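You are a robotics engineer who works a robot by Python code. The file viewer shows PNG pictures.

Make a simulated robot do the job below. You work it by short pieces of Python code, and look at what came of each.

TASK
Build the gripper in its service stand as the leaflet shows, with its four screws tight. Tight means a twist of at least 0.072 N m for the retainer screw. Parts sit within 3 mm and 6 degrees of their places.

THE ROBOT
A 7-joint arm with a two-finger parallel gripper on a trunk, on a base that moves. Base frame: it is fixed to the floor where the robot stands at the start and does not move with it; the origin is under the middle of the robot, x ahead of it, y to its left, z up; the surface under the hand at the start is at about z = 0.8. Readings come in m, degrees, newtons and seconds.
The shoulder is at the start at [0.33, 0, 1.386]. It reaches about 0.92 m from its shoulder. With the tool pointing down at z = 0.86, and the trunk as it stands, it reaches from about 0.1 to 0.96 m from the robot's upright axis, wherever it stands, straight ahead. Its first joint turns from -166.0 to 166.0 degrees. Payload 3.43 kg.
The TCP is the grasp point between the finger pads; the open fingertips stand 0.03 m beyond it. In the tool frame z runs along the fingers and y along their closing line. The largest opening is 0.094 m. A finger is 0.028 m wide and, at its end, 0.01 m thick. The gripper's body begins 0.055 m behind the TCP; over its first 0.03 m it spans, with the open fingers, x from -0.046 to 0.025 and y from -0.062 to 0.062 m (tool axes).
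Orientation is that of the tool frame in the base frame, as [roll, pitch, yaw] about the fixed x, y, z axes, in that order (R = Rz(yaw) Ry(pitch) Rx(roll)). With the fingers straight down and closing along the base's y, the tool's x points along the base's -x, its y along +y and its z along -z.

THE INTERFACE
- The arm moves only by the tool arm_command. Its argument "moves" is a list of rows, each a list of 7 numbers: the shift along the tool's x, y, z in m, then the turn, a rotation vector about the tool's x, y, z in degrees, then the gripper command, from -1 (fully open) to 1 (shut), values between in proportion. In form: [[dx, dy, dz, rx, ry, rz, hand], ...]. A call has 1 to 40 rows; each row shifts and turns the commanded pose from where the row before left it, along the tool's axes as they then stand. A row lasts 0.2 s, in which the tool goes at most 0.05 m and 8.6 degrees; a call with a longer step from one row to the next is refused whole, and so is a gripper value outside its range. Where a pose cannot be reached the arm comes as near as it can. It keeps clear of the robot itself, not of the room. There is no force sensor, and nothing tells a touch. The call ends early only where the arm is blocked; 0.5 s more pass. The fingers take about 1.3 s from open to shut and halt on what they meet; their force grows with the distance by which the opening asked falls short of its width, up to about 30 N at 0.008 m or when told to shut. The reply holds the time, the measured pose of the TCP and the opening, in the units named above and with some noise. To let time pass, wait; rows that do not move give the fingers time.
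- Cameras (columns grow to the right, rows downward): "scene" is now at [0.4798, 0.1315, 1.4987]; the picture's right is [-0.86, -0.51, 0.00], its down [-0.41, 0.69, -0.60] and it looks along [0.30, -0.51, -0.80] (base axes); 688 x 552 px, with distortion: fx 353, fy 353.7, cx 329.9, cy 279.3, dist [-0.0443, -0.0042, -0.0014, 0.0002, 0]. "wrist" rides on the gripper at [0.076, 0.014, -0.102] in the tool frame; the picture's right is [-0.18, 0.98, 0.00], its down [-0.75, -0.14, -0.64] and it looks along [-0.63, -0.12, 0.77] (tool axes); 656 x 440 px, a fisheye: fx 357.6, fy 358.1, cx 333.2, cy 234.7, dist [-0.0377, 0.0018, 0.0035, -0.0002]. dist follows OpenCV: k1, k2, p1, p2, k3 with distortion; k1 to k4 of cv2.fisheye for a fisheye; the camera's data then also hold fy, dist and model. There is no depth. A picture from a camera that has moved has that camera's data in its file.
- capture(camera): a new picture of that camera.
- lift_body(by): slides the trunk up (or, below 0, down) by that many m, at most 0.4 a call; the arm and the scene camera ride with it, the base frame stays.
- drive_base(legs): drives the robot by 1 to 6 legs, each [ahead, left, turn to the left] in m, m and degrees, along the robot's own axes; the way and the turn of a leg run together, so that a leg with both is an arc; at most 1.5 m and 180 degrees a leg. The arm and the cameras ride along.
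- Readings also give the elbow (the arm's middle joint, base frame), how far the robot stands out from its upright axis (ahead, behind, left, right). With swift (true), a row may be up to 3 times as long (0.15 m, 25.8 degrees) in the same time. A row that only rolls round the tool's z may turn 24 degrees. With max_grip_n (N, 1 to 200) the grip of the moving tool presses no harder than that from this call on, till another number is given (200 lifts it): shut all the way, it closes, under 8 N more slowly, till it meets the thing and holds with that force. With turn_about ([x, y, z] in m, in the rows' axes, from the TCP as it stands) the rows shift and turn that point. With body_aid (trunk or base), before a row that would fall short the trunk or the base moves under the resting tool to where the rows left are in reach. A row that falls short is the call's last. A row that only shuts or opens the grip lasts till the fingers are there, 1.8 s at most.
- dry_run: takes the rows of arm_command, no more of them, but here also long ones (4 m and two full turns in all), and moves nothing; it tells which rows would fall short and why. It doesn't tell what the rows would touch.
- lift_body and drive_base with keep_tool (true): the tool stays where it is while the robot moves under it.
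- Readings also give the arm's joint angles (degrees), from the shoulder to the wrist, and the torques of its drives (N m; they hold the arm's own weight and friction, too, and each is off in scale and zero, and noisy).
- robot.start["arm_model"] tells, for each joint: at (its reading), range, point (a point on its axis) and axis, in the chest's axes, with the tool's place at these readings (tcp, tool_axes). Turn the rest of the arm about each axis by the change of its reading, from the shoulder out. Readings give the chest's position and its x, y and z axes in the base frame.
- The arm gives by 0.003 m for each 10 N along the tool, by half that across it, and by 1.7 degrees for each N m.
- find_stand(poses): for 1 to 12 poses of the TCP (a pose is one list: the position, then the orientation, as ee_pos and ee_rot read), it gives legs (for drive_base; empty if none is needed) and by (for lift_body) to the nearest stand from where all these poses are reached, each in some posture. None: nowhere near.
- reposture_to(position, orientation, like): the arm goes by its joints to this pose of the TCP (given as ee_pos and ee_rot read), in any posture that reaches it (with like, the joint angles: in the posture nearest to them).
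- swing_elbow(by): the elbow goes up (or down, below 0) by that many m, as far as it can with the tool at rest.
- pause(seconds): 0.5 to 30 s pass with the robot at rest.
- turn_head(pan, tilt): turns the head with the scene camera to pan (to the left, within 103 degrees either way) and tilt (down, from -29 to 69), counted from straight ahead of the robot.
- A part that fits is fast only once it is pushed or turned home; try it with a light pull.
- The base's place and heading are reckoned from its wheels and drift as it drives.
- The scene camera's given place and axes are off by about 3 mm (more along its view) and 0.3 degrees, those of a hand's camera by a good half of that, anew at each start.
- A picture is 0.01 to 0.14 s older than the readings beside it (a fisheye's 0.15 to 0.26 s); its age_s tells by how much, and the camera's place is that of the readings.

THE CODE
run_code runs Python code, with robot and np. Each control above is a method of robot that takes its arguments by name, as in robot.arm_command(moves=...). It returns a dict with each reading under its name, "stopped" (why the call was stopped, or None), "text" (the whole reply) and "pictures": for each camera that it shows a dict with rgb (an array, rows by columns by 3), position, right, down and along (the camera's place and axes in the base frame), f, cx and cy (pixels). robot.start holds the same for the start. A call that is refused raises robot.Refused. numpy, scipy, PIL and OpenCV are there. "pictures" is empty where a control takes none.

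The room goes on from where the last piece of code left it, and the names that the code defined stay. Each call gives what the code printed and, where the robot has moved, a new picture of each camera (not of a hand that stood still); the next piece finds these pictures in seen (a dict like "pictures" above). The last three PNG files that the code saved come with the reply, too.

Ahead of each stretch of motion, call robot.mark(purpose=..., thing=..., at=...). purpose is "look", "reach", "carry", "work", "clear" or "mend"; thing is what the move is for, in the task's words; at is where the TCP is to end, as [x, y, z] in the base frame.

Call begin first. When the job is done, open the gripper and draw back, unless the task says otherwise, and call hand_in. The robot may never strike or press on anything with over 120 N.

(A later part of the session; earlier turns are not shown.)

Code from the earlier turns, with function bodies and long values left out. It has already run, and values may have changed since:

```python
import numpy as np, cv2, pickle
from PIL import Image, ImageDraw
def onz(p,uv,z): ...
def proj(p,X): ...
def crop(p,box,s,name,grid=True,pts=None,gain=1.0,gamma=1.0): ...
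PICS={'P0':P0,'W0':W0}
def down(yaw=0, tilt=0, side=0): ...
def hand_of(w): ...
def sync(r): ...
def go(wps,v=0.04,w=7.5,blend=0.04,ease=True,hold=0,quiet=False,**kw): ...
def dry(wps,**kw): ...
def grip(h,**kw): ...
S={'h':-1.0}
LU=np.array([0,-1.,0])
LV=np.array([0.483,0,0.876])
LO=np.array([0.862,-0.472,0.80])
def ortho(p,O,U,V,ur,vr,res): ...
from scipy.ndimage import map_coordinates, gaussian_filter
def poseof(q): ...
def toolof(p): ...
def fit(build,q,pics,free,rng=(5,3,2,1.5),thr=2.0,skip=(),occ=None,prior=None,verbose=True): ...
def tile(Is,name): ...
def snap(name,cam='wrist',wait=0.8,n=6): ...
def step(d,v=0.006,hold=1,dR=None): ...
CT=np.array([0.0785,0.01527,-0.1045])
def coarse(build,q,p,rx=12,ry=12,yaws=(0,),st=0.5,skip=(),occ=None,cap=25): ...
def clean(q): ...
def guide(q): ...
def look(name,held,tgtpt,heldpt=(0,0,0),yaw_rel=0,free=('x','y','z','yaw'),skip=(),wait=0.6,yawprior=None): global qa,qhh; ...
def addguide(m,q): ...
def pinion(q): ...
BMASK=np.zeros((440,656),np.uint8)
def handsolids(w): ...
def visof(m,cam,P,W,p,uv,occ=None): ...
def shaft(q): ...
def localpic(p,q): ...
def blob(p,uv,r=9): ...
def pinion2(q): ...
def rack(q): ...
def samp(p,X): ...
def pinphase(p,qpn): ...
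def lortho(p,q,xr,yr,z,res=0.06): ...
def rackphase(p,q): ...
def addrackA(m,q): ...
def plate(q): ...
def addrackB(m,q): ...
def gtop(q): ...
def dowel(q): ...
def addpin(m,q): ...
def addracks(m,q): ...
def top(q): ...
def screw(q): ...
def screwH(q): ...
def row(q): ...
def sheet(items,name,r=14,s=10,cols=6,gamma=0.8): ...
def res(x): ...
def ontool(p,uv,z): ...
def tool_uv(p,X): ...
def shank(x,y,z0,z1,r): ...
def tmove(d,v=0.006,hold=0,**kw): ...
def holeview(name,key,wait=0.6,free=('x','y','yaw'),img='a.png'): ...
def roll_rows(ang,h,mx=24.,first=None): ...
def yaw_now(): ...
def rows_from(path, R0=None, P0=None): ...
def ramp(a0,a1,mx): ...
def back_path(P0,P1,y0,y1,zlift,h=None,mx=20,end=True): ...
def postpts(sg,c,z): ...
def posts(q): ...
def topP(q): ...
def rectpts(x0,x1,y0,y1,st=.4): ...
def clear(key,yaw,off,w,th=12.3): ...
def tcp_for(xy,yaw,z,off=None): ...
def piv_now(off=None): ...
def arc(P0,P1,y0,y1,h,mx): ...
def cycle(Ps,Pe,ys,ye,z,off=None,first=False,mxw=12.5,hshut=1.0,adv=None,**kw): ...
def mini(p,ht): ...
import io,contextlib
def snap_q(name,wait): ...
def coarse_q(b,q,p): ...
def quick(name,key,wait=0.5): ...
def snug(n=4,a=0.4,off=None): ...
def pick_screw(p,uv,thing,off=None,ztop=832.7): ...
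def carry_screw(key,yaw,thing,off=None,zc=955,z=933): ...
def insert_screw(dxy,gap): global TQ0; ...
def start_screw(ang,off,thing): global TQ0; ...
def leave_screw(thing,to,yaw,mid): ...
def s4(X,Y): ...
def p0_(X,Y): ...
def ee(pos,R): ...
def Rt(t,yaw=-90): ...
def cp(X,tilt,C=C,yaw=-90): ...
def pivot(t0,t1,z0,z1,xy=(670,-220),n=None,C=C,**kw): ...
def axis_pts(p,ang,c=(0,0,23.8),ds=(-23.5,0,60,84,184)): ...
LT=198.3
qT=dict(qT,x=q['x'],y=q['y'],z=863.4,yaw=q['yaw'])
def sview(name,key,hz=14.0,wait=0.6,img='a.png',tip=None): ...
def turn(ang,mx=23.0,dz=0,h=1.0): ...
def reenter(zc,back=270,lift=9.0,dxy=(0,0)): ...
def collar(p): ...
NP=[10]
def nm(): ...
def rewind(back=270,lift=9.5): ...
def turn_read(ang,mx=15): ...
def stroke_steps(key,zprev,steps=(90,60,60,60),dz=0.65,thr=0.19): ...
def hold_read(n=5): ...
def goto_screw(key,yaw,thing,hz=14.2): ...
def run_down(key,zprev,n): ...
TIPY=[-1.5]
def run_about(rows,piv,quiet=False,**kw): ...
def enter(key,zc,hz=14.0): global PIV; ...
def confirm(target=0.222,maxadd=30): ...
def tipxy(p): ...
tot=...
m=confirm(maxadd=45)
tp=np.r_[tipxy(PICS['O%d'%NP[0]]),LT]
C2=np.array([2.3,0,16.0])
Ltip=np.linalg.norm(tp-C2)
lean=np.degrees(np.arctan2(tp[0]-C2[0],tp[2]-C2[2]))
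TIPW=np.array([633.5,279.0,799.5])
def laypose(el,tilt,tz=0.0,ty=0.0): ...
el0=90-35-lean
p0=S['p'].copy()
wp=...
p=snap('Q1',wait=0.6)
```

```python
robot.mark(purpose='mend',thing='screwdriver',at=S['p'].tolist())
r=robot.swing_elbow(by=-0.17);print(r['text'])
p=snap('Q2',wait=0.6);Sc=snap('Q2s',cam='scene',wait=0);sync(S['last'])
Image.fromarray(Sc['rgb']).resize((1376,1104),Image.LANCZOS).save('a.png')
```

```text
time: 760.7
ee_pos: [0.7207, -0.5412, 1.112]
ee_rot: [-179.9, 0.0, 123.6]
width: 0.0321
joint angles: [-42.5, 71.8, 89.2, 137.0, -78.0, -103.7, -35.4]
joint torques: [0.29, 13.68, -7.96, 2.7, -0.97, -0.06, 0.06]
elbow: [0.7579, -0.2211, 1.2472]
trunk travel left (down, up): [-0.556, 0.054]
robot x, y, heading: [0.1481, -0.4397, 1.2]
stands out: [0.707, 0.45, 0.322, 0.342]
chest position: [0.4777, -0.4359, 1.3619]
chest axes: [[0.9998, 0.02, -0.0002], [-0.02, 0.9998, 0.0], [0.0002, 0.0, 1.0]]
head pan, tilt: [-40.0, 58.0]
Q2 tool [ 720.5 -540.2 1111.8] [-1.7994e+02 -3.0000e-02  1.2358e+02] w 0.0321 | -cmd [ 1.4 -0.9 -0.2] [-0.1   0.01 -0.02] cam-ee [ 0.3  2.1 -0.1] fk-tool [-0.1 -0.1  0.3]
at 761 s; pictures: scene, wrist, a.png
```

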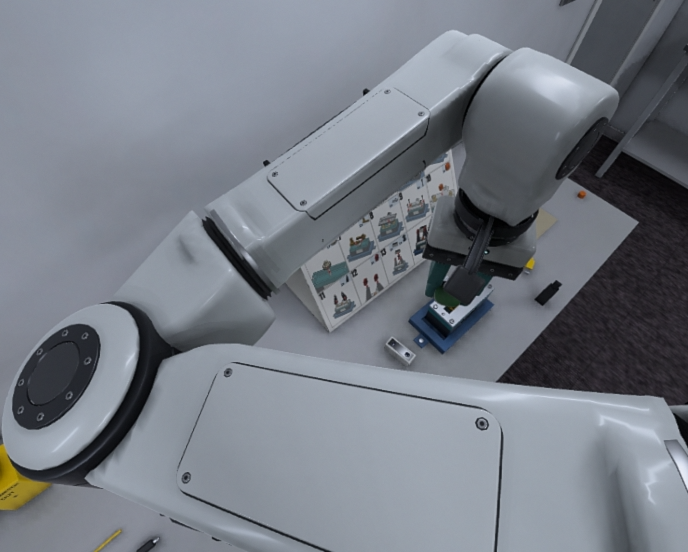

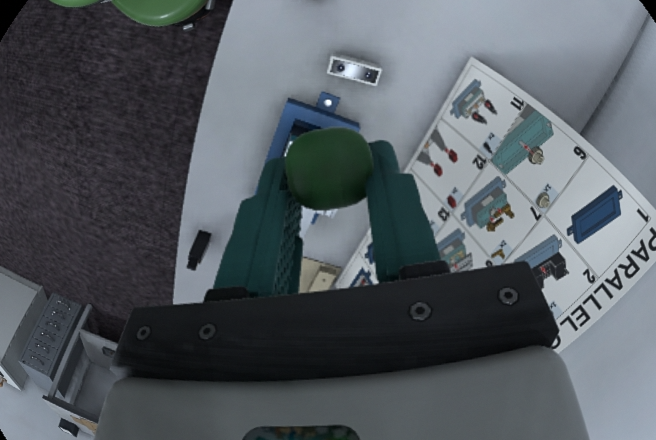

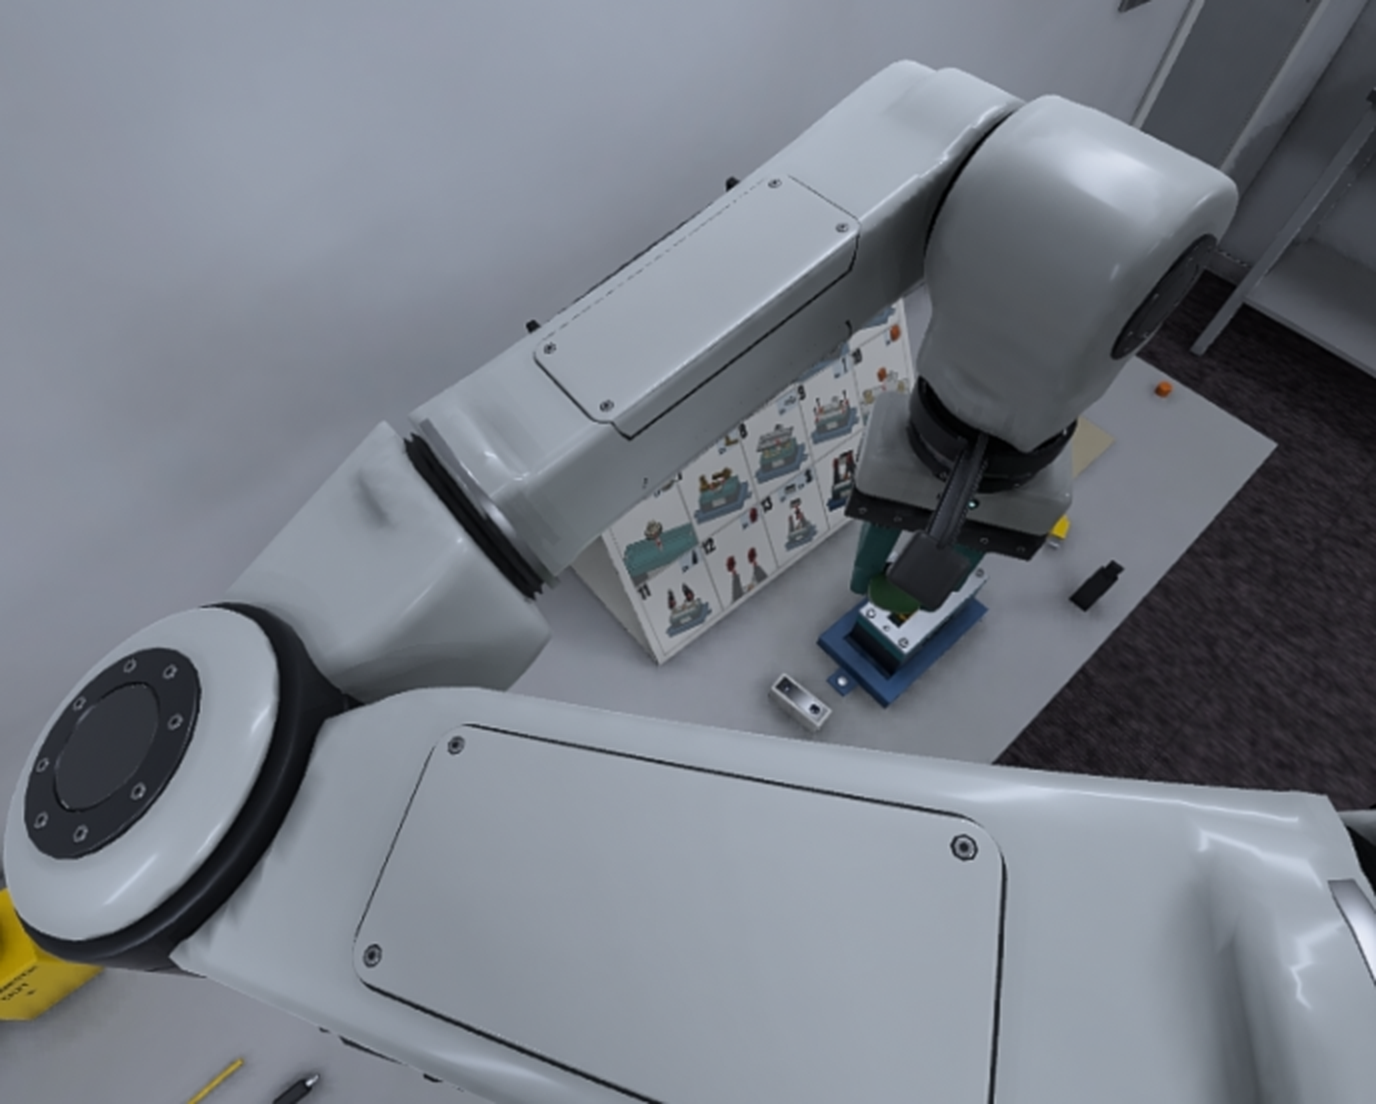

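```python
C2=np.array([10.0,0,22.0]);Ltip=182.0;TIPW=np.array([633.0,280.0,799.5])
robot.mark(purpose='carry',thing='screwdriver',at=laypose(6,-15)[0].tolist())
wp=[((0.71,-0.42,1.085),down(-75,-12)),((0.68,-0.25,1.06),down(-90,-30)),((0.645,0.0,1.04),down(-90,-38)),laypose(60,-60,40,5),laypose(60,-60,18,18)]
dry(wp+[laypose(30,-38),laypose(6,-15)],v=0.045,w=7,blend=0.04)
r=go(wp,v=0.025,w=4,blend=0.04)
p=snap('Q3',wait=0.6);TQ0=np.array(S['last']['joint torques']);print(S['last']['elbow'])
crop(p,(230,60,430,260),4,'a.png',gamma=0.7)
```

```text
25 every row is in reach
t 768.1 pos [0.6327, 0.1828, 0.9749] rot [-179.9, -59.8, 90.3] w 0.032 err mm [-0.3 -0.1 -2.6] deg [-0.2   0.05  0.39] stop None
   q [-104.0, 85.9, 124.5, 87.5, -15.7, -62.0, 64.3] tq [-0.08, 21.1, -8.99, 0.46, 0.62, -0.56, 0.06]
Q3 tool [632.3 183.3 975.3] [-179.99  -59.74   90.33] w 0.032 | -cmd [-0.7  0.3 -2.2] [-0.26  0.    0.34] cam-ee [-0.8  1.7  0.9] fk-tool [ 0.1 -2.6  0.6]
[0.4107, -0.0738, 1.3182]
at 769 s; pictures: scene, wrist, a.png
```

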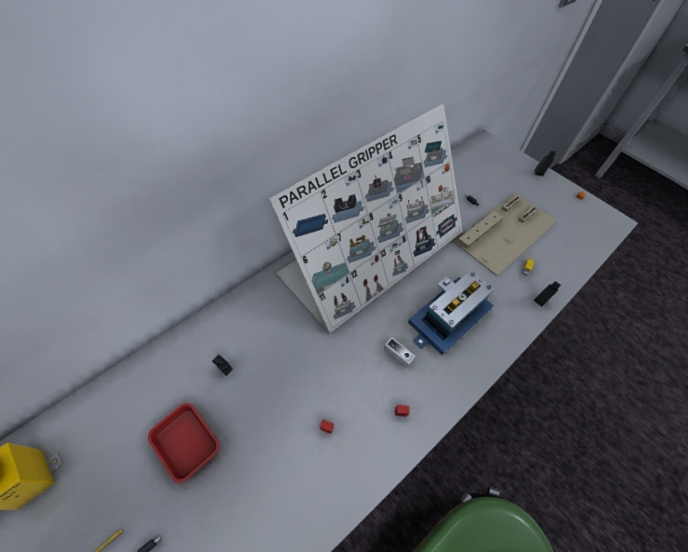

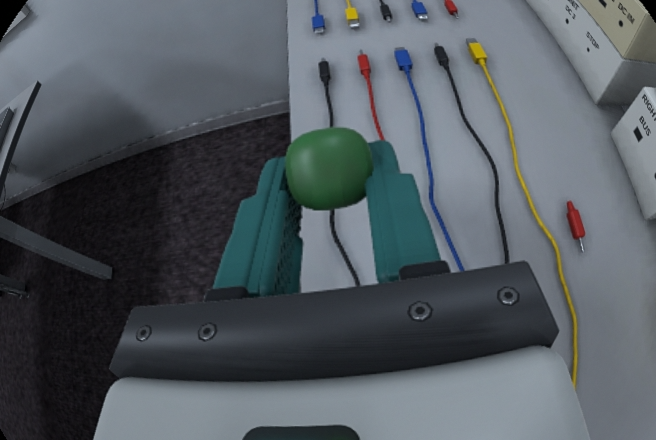

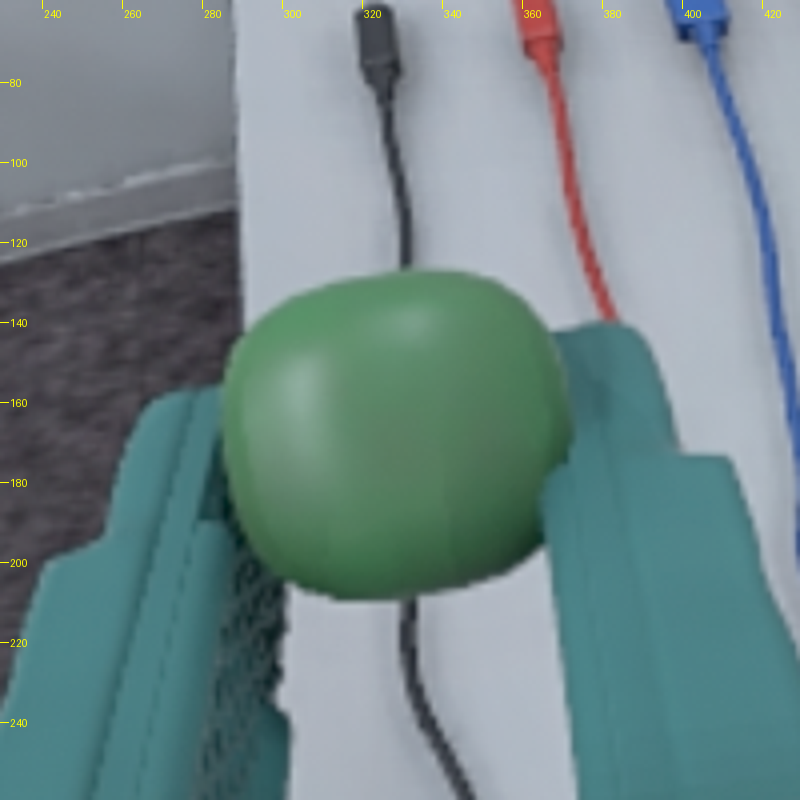

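```python
wp=[laypose(60,-60,6,16),laypose(55,-60,0,6),laypose(48,-58,0,1),laypose(40,-54,0,0)]
r=go(wp,v=0.01,w=3,blend=0.005)
p=snap('Q4',wait=0.5)
def sdpts(p,ang,c=C2): return axis_pts(p,ang,c,ds=(-25,0,58,82,182))
crop(p,(230,0,430,260),3.5,'a.png',gamma=0.7,pts=sdpts(p,-4))
```

```text
t 771.4 pos [0.6326, 0.1158, 0.9195] rot [179.6, -54.8, 90.5] w 0.031 err mm [-0.4 -1.1 -1.8] deg [ 0.8  -0.23  0.17] stop None
   q [-104.8, 80.9, 127.0, 93.1, -14.0, -66.5, 61.4] tq [0.39, 18.05, -8.19, 1.16, -0.1, -0.23, 0.13]
Q4 tool [633.  116.7 919.7] [179.64 -54.73  90.48] w 0.031 | -cmd [ 0.  -0.2 -1.6] [ 0.73 -0.2   0.19] cam-ee [0.6 1.8 0.5] fk-tool [-0.4 -1.9  0.8]
at 772 s; pictures: scene, wrist, a.png
```

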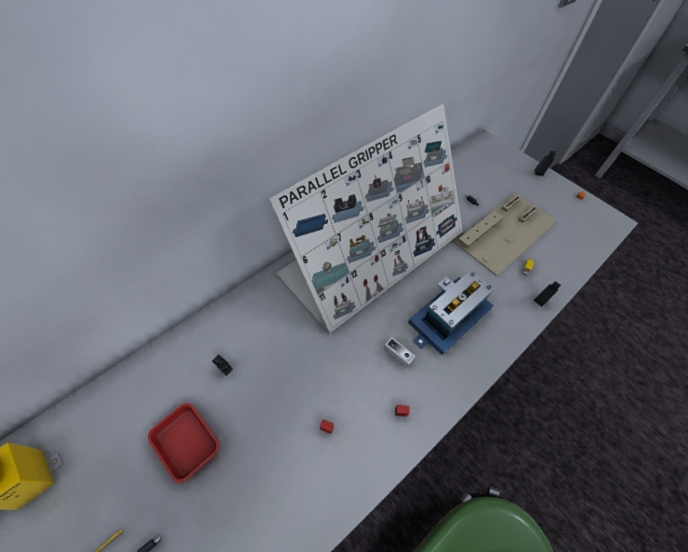

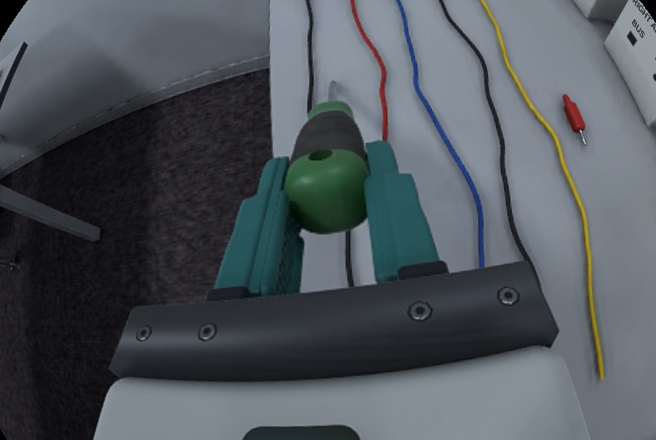

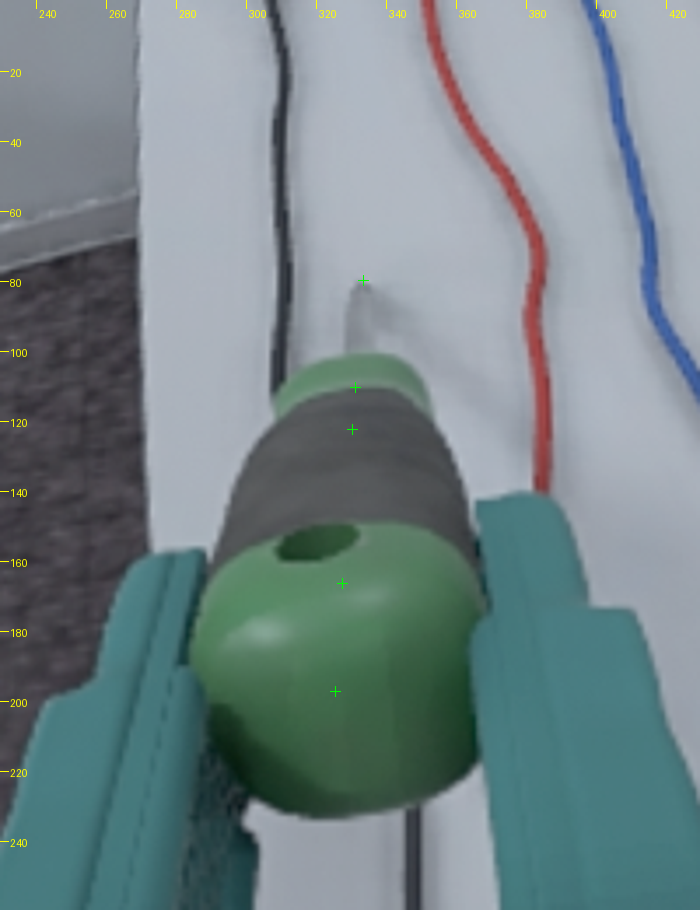

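```python
C2=np.array([6.5,0,20.0]);Ltip=183.0
wp=[laypose(33,-48),laypose(26,-41),laypose(19,-33),laypose(13,-26),laypose(8.5,-22)]
r=go(wp,v=0.01,w=3.5,blend=0.005,max_grip_n=14)
p=snap('Q5',wait=0.5);TQ0=np.array(S['last']['joint torques'])
t,R=toolof(p);print('corner z',(t*1000+R@[-14,0,31.3]).round(1),'C',(t*1000+R@C2).round(1))
crop(p,(230,0,430,260),3.5,'a.png',gamma=0.7,pts=sdpts(p,59.5,C2))
```

```text
t 774.4 pos [0.6334, 0.0853, 0.8418] rot [179.9, -22.4, 90.5] w 0.0318 err mm [ 0.4 -0.2 -0.9] deg [ 0.4  -0.09  0.46] stop None
   q [-103.7, 75.9, 126.5, 71.0, -57.9, -44.2, 97.9] tq [0.59, 19.99, -8.19, 1.38, -0.46, -0.05, 0.05]
Q5 tool [632.5  85.8 841.8] [179.87 -22.41  90.4 ] w 0.0316 | -cmd [-0.5  0.3 -0.8] [ 0.41 -0.12  0.35] cam-ee [-2.1  1.9  0.3] fk-tool [-0.3  0.5 -0.1]
corner z [632.5  84.7 807.6] C [632.4  99.4 825.8]
at 775 s; pictures: scene, wrist, a.png
```

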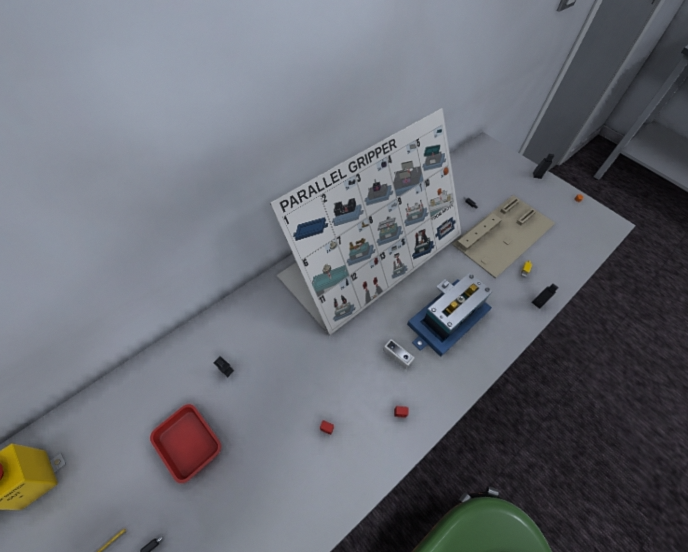

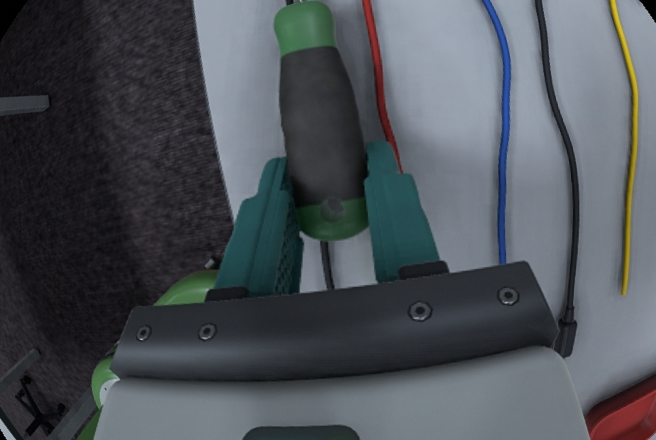

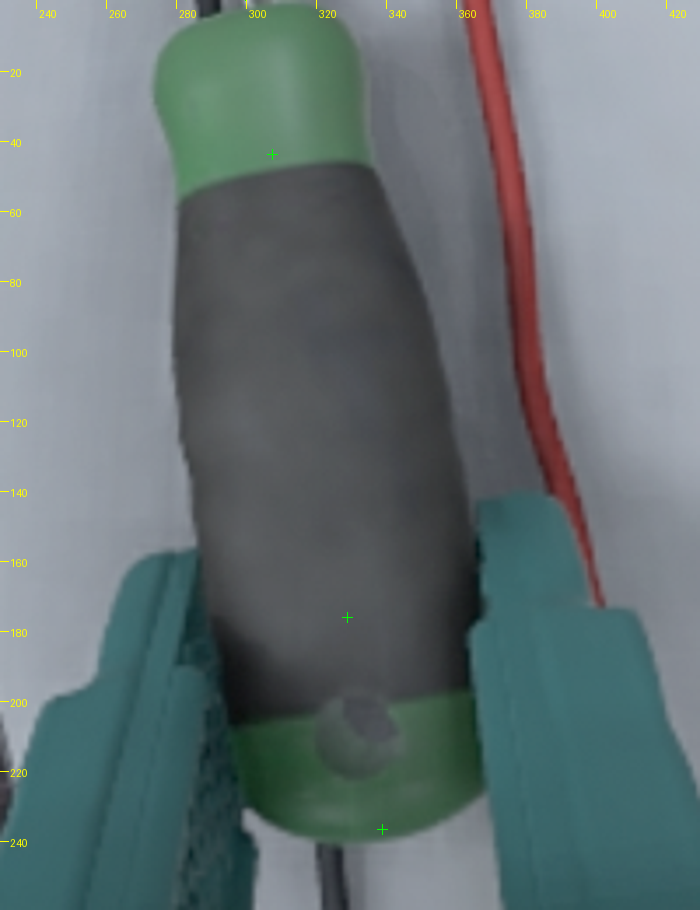

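```python
F,e=step([0,-0.5,-5.5],v=0.003,hold=1)
robot.mark(purpose='clear',thing='screwdriver',at=[0.66,-0.03,0.97])
r=grip(hand_of(0.041),quiet=True,max_grip_n=200)
p=snap('Q6',wait=0.5)
p0=S['p'].copy()
r=go([(p0+[0,-0.008,0.035],None),((0.645,0.04,0.93),down(-90,-20),hand_of(0.034))],v=0.02,blend=0.02)
p=snap('Q7',wait=0.5)
O=np.array([0.60,0.23,0.816])
tile([Image.fromarray(ortho(PICS[k],O,np.array([1,0,0]),np.array([0,1,0]),(0,0.085),(-0.17,0.0),0.0002)) for k in('N2','Q7')],'a.png')
```

```text
cmd [633.   85.  837.2] ee-cmd [-0.8 -0.4 -0.3] w 0.0314 F [ 1.2 -0.4  0.3] M [0.44 0.2  0.04]
Q6 tool [631.9  85.5 836.5] [179.79 -22.12  90.4 ] w 0.0405 | -cmd [-1.1  0.5 -0.7] [ 0.12 -0.19  0.32] cam-ee [-0.4  1.6 -0.7] fk-tool [-0.9  0.2  0.3]
t 778.8 pos [0.645, 0.0396, 0.9295] rot [179.9, -20.2, 90.2] w 0.0345 err mm [ 0.  -0.4 -0.5] deg [ 0.2  -0.09  0.17] stop None
   q [-107.1, 84.8, 123.8, 89.7, -59.5, -53.4, 90.8] tq [0.15, 19.01, -8.86, 0.93, -0.51, 0.09, 0.12]
Q7 tool [645.1  40.8 928.5] [179.89 -20.15  90.18] w 0.0345 | -cmd [ 0.1  0.8 -1.5] [ 0.15 -0.11  0.14] cam-ee [ 0.1  2.  -1.3] fk-tool [ 0.2 -1.2  1.2]
at 779 s; pictures: scene, wrist, a.png
```

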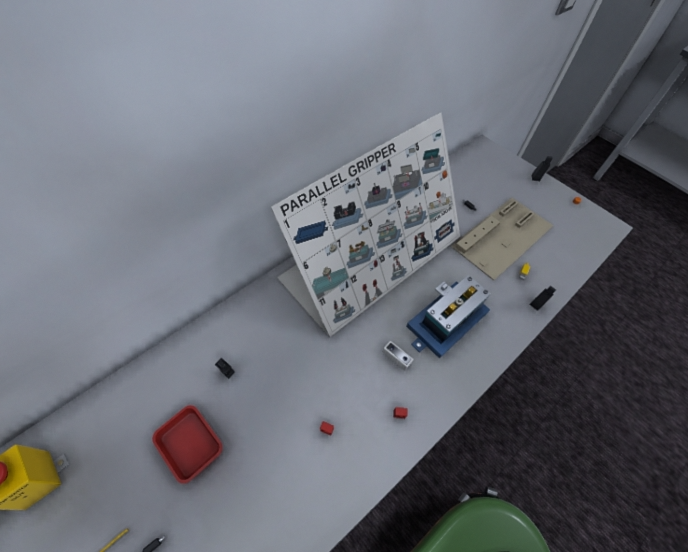

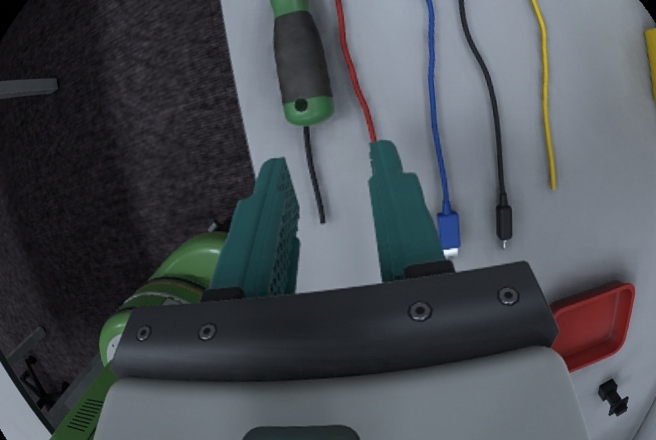

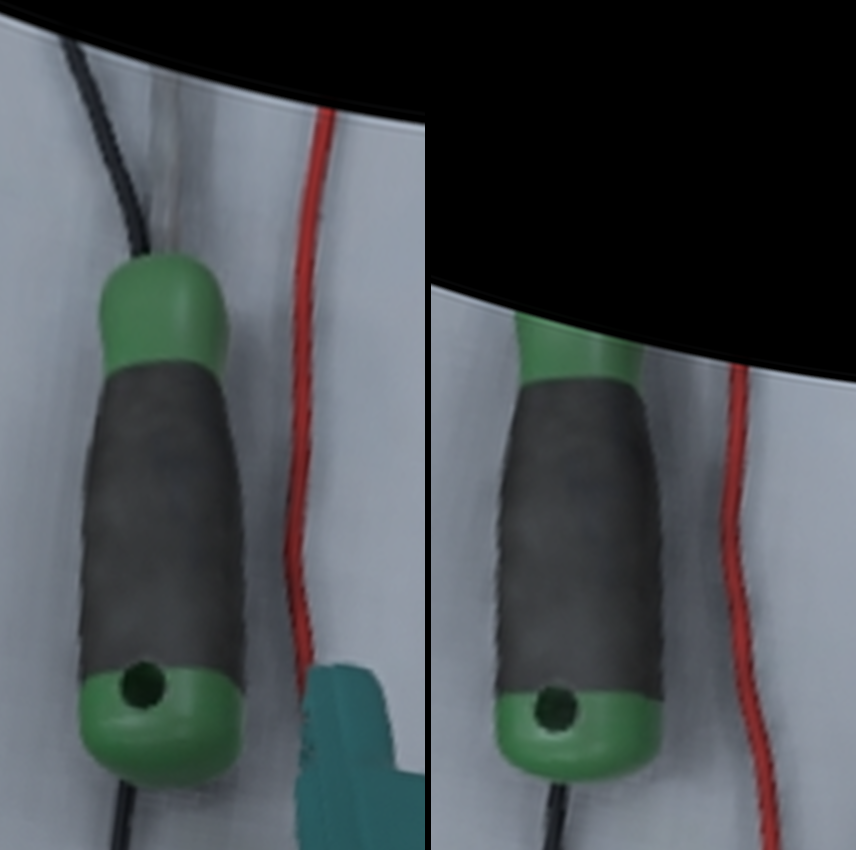

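```python
def best_views(u,v,n=5):
    X=LO+LU*u+LV*v;out=[]
    for k,p in PICS.items():
        if p['model']!='fisheye': continue
        P=np.array([X+LU*a+LV*b for a in(-.03,.03) for b in(-.025,.025)]);uv=proj(p,P)
        if not((uv[:,0]>8)&(uv[:,0]<648)&(uv[:,1]>4)&(uv[:,1]<436)).all(): continue
        if ((P-p['position'])@np.array(p['along'])<0).any(): continue
        if BMASK[uv[:,1].astype(int),uv[:,0].astype(int)].any(): continue
        if 'width' in p:
            t,R=toolof(p)
            if not handsolids(p['width']).visible((np.vstack([P,X])-t)@R*1000,CT*1000,eps=0).all(): continue
        a=abs(np.cross(np.r_[uv[1]-uv[0],0],np.r_[uv[2]-uv[0],0])[2]);out.append((round(a),k))
    return sorted(out)[::-1][:n]
for name,u in[('11',.043),('12',.127),('13',.21),('fin',.294),('above',.378)]: print(name,best_views(u,0.042,8))
print('10',best_views(.378,.125))
```

```text
11 [(11092, 'B5'), (9043, 'L5'), (8967, 'L6'), (6964, 'B4'), (4156, 'B1'), (3443, 'B3'), (2545, 'M3'), (2492, 'M2')]
12 [(10594, 'L5'), (10485, 'L6'), (4766, 'M4'), (4472, 'L4'), (4158, 'M3'), (3971, 'M2'), (2490, 'B1'), (2190, 'O26')]
13 [(9067, 'D6'), (8268, 'D4'), (7938, 'D3'), (7733, 'L4'), (7690, 'D5'), (7530, 'L5'), (7471, 'L6'), (7355, 'E6')]
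fin [(9969, 'L4'), (6974, 'K14'), (6962, 'K15'), (6915, 'K13'), (6905, 'K16'), (6863, 'K17'), (6836, 'K8'), (6825, 'K7')]
above [(12985, 'G3'), (8876, 'G2'), (7929, 'L4'), (6061, 'J6'), (5767, 'J5'), (5679, 'J9'), (5048, 'J4'), (4981, 'J10')]
10 [(9726, 'L3'), (8132, 'L4'), (3367, 'F10'), (3042, 'F9'), (2916, 'F8')]
at 779 s; pictures: none, as the robot has not moved
```

```python
def panel(k,u,v=0.042,res=0.00013,w=0.046,h=0.04,gamma=0.7):
    A=ortho(PICS[k],LO,LU,LV,(u-w,u+w),(v-h,v+h),res).astype(float);A=255*np.clip(A/np.percentile(A,98),0,1)**gamma
    return Image.fromarray(A.astype(np.uint8))
tile([panel('B5',.043),panel('L5',.127)],'a.png')
tile([panel('D6',.21),panel('L4',.21)],'b.png')
tile([panel('L4',.294),panel('G3',.378)],'c.png')
```

```text
at 779 s; pictures: a.png, b.png, c.png
```

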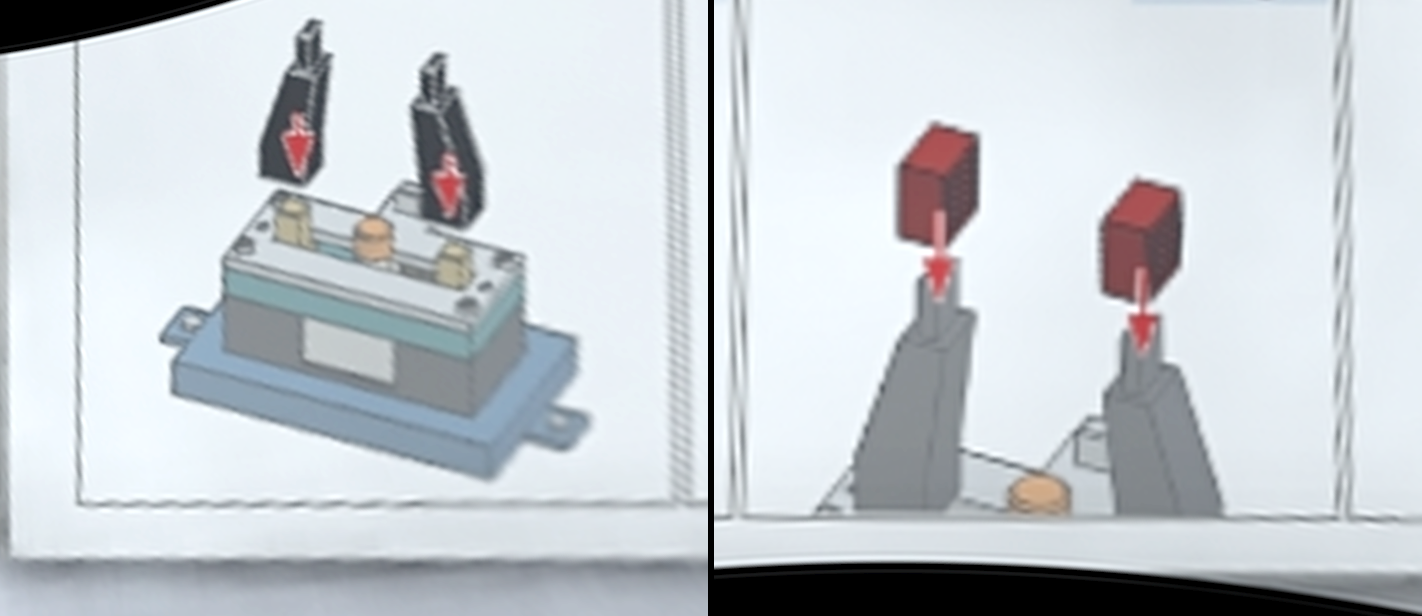

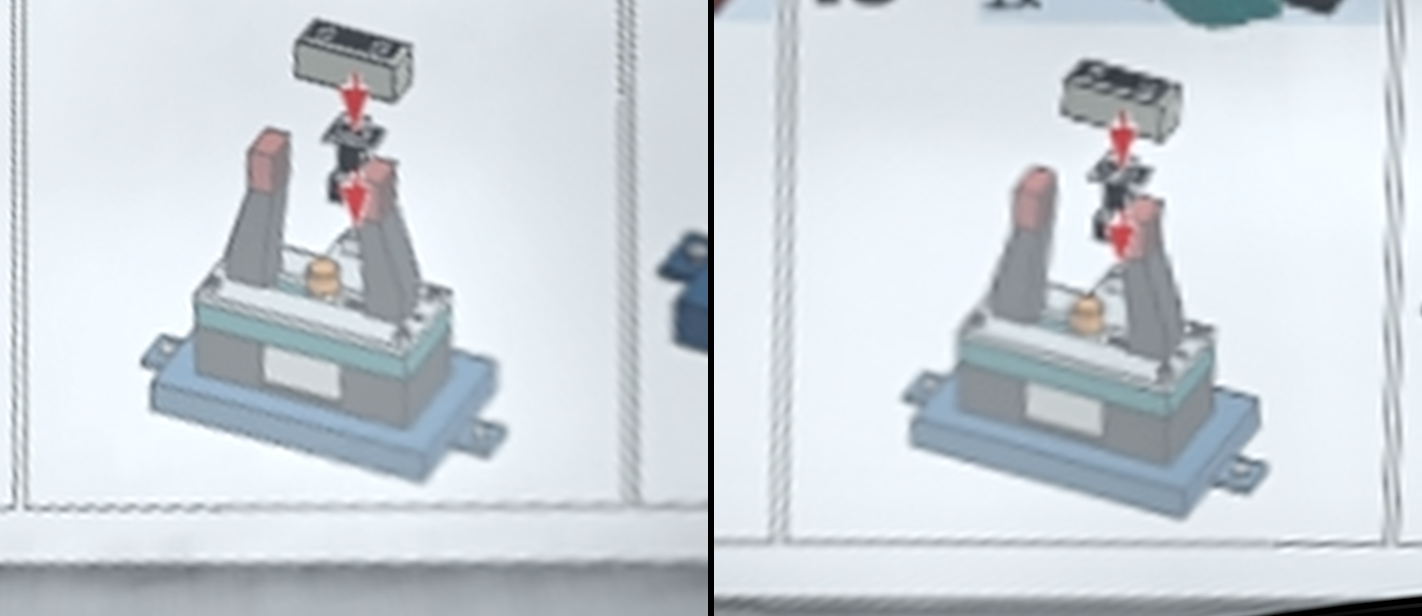

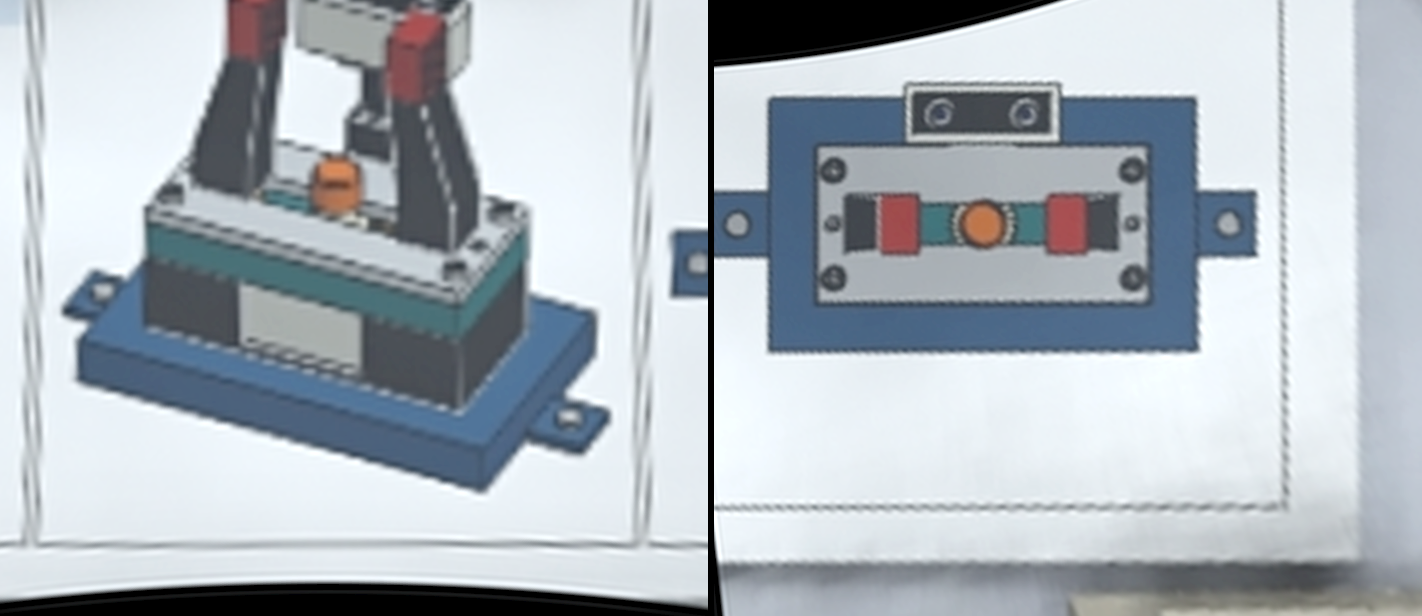

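```python
robot.mark(purpose='reach',thing='orange cap',at=[0.733,-1.24,0.835])
r=robot.drive_base(legs=[[0.0,-0.345,0.0]]);r=robot.pause(seconds=0.6);sync(r);print(r['text'])
p=snap('R1',wait=0);Sc=snap('R1s',cam='scene',wait=0)
Image.fromarray(Sc['rgb']).resize((1376,1104),Image.LANCZOS).save('a.png')
```

```text
time: 782.2
ee_pos: [0.654, -0.3172, 0.9282]
ee_rot: [179.8, -20.1, 89.7]
width: 0.0345
joint angles: [-107.1, 84.8, 123.8, 89.6, -59.6, -53.4, 90.9]
joint torques: [-0.11, 19.44, -9.0, 1.14, -0.4, 0.0, 0.1]
elbow: [0.4019, -0.4327, 1.3271]
trunk travel left (down, up): [-0.579, 0.031]
robot x, y, heading: [0.1554, -0.7963, 0.6]
stands out: [0.555, 0.45, 0.532, 0.327]
chest position: [0.4836, -0.7903, 1.3843]
chest axes: [[0.9999, 0.0123, -0.0001], [-0.0123, 0.9999, -0.0002], [0.0001, 0.0002, 1.0]]
head pan, tilt: [-40.0, 58.0]
R1 tool [ 654.3 -315.9  928.4] [179.83 -20.09  89.74] w 0.0345 | -cmd [0.3 1.3 0.2] [-0.01  0.03  0.05] cam-ee [0.5 2.6 0.5] fk-tool [0.7 0.2 1.3]
at 782 s; pictures: scene, wrist, a.png
```

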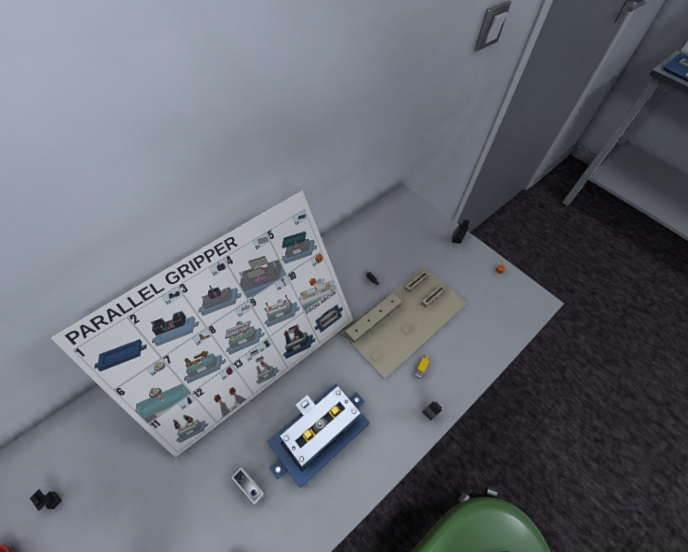

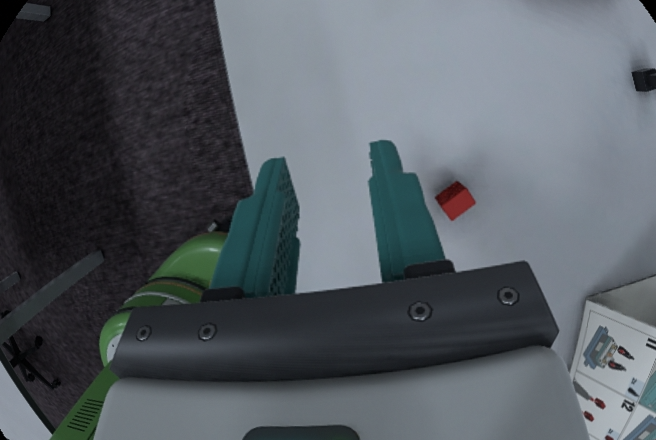

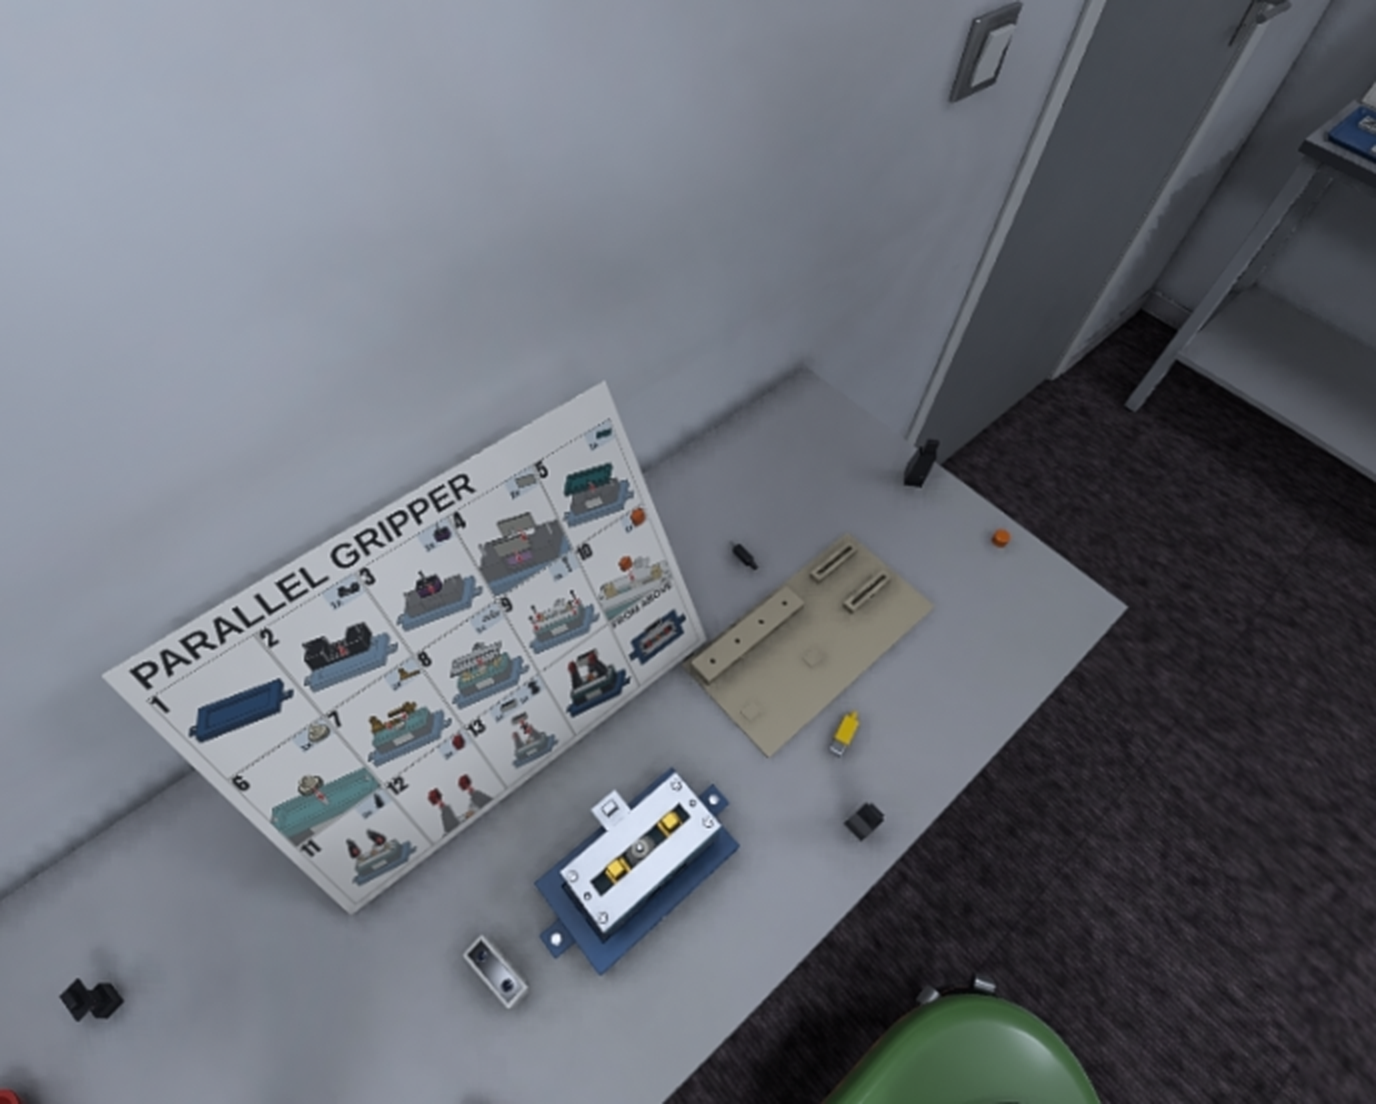

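```python
q=coarse(top,qT,Sc,14,14,yaws=(-1,0,1),st=1.0);q=fit(top,q,[Sc],['x','y','yaw'],rng=(2,1.5));qS=q
I1=lortho(Sc,q,(-70,70),(-35,55),21.5,res=0.15)
Sc1=PICS['N1s'];q1=coarse(top,qT,Sc1,14,14,st=1.0);q1=fit(top,q1,[Sc1],['x','y','yaw'],rng=(2,1.5))
I2=lortho(Sc1,q1,(-70,70),(-35,55),21.5,res=0.15)
tile([I1,I2],'a.png');print(I1.size)
crop(Sc,(260,380,380,490),8,'b.png',gamma=1.2)
print(onz(Sc,[(500.3,268.7)],0.806),onz(Sc,[(457.5,239.5),(429.5,412)],0.80))
```

```text
coarse 3.56 {'x': 738.8, 'y': -692.8, 'yaw': -88.8}
x=738.64(0.12) y=-692.41(0.24) yaw=-89.08(0.20) | n,mad [(364, 0.31)]
coarse 3.45 {'x': 736.8, 'y': -686.8, 'yaw': -89.8}
x=737.13(0.14) y=-686.71(0.20) yaw=-89.81(0.22) | n,mad [(357, 0.25)]
(934, 600)
[[ 0.74613106 -1.23903093  0.806     ]] [[ 0.86934308 -1.23305864  0.8       ]
 [ 0.63392565 -0.87077058  0.8       ]]
at 782 s; pictures: a.png, b.png
```

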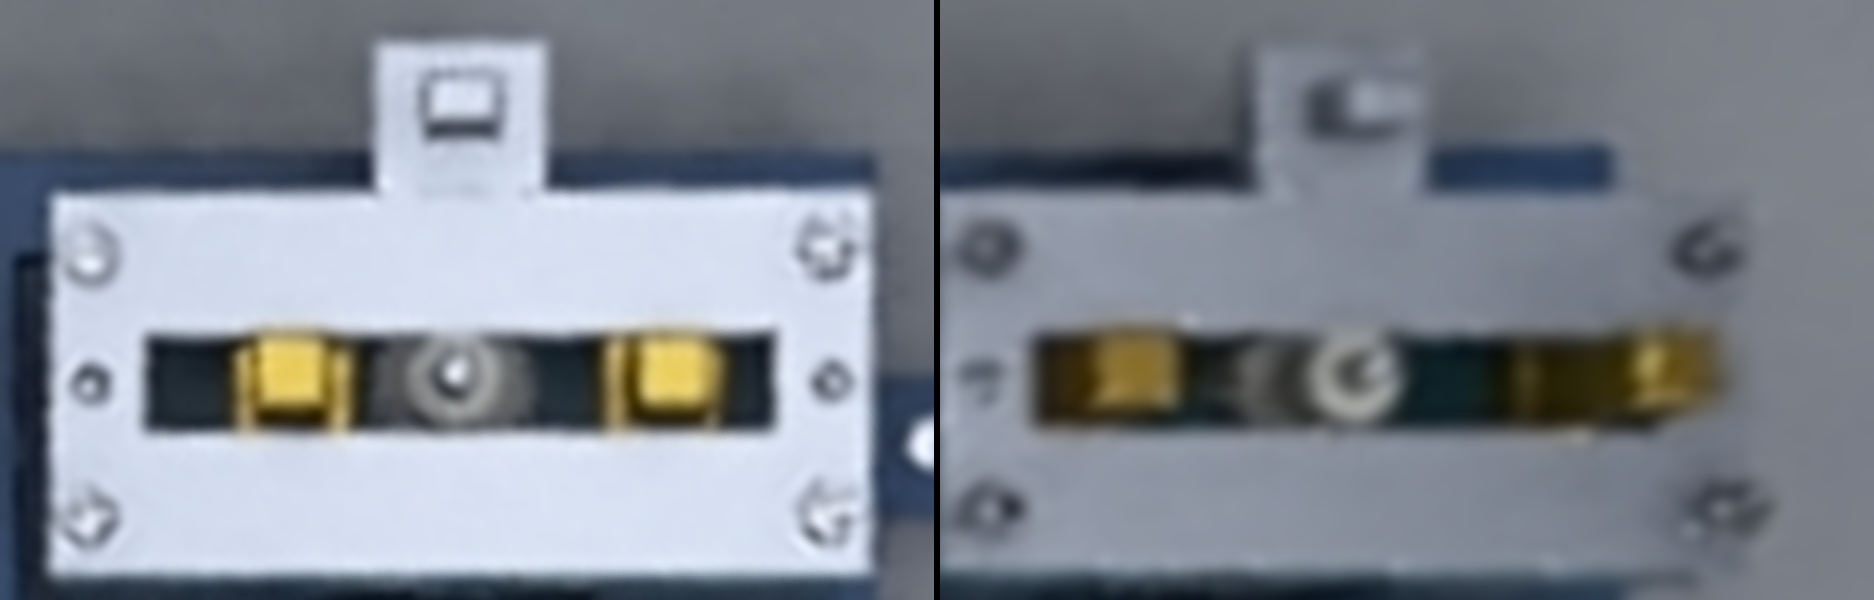

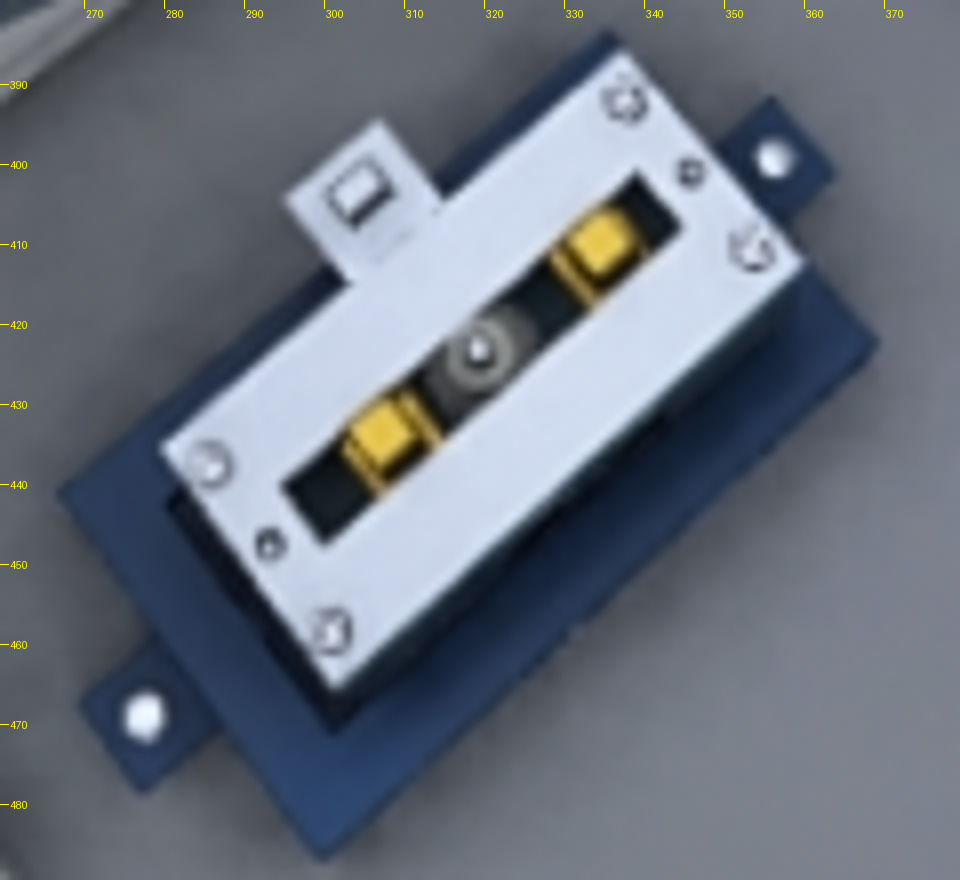

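```python
def postpos(p,q,show_=False):
    xs=np.arange(-52,52,0.25);t,R=poseof(q);out=[]
    P=np.array([[(x,y,21.5) for x in xs] for y in(-2.5,0,2.5)]).reshape(-1,3);uv=proj(p,(P@R.T+t)/1000)
    a=p['rgb'].astype(float);c=np.stack([map_coordinates(a[...,k],[uv[:,1],uv[:,0]],order=1) for k in range(3)],-1).reshape(3,-1,3).mean(0)
    return xs,c
ks=['M6','N1s','O1','O6','O12','O24','O28','O47','O51','O53','O68','O71','O72','O73','Q2s','R1s']
Is=[]
for k in ks:
    pp=PICS[k]
    with contextlib.redirect_stdout(io.StringIO()): q=coarse(top,qT,pp,8,8,st=1.0);q=fit(top,q,[pp],['x','y','yaw'],rng=(2,1.5))
    I=lortho(pp,q,(-65,65),(-14,14),21.5,res=0.16);D=ImageDraw.Draw(I);D.text((3,3),k,fill=(255,0,0))
    for x in(-46,-34,34,46): X=(x+65)/0.16;D.line([X,0,X,25],fill=(0,255,0));D.line([X,150,X,175],fill=(0,255,0))
    Is.append(I)
o=Image.new('RGB',(2*820,8*178))
for i,I in enumerate(Is): o.paste(I,((i//8)*820,(i%8)*178))
o.save('a.png')
```

```text
at 782 s; pictures: a.png
```

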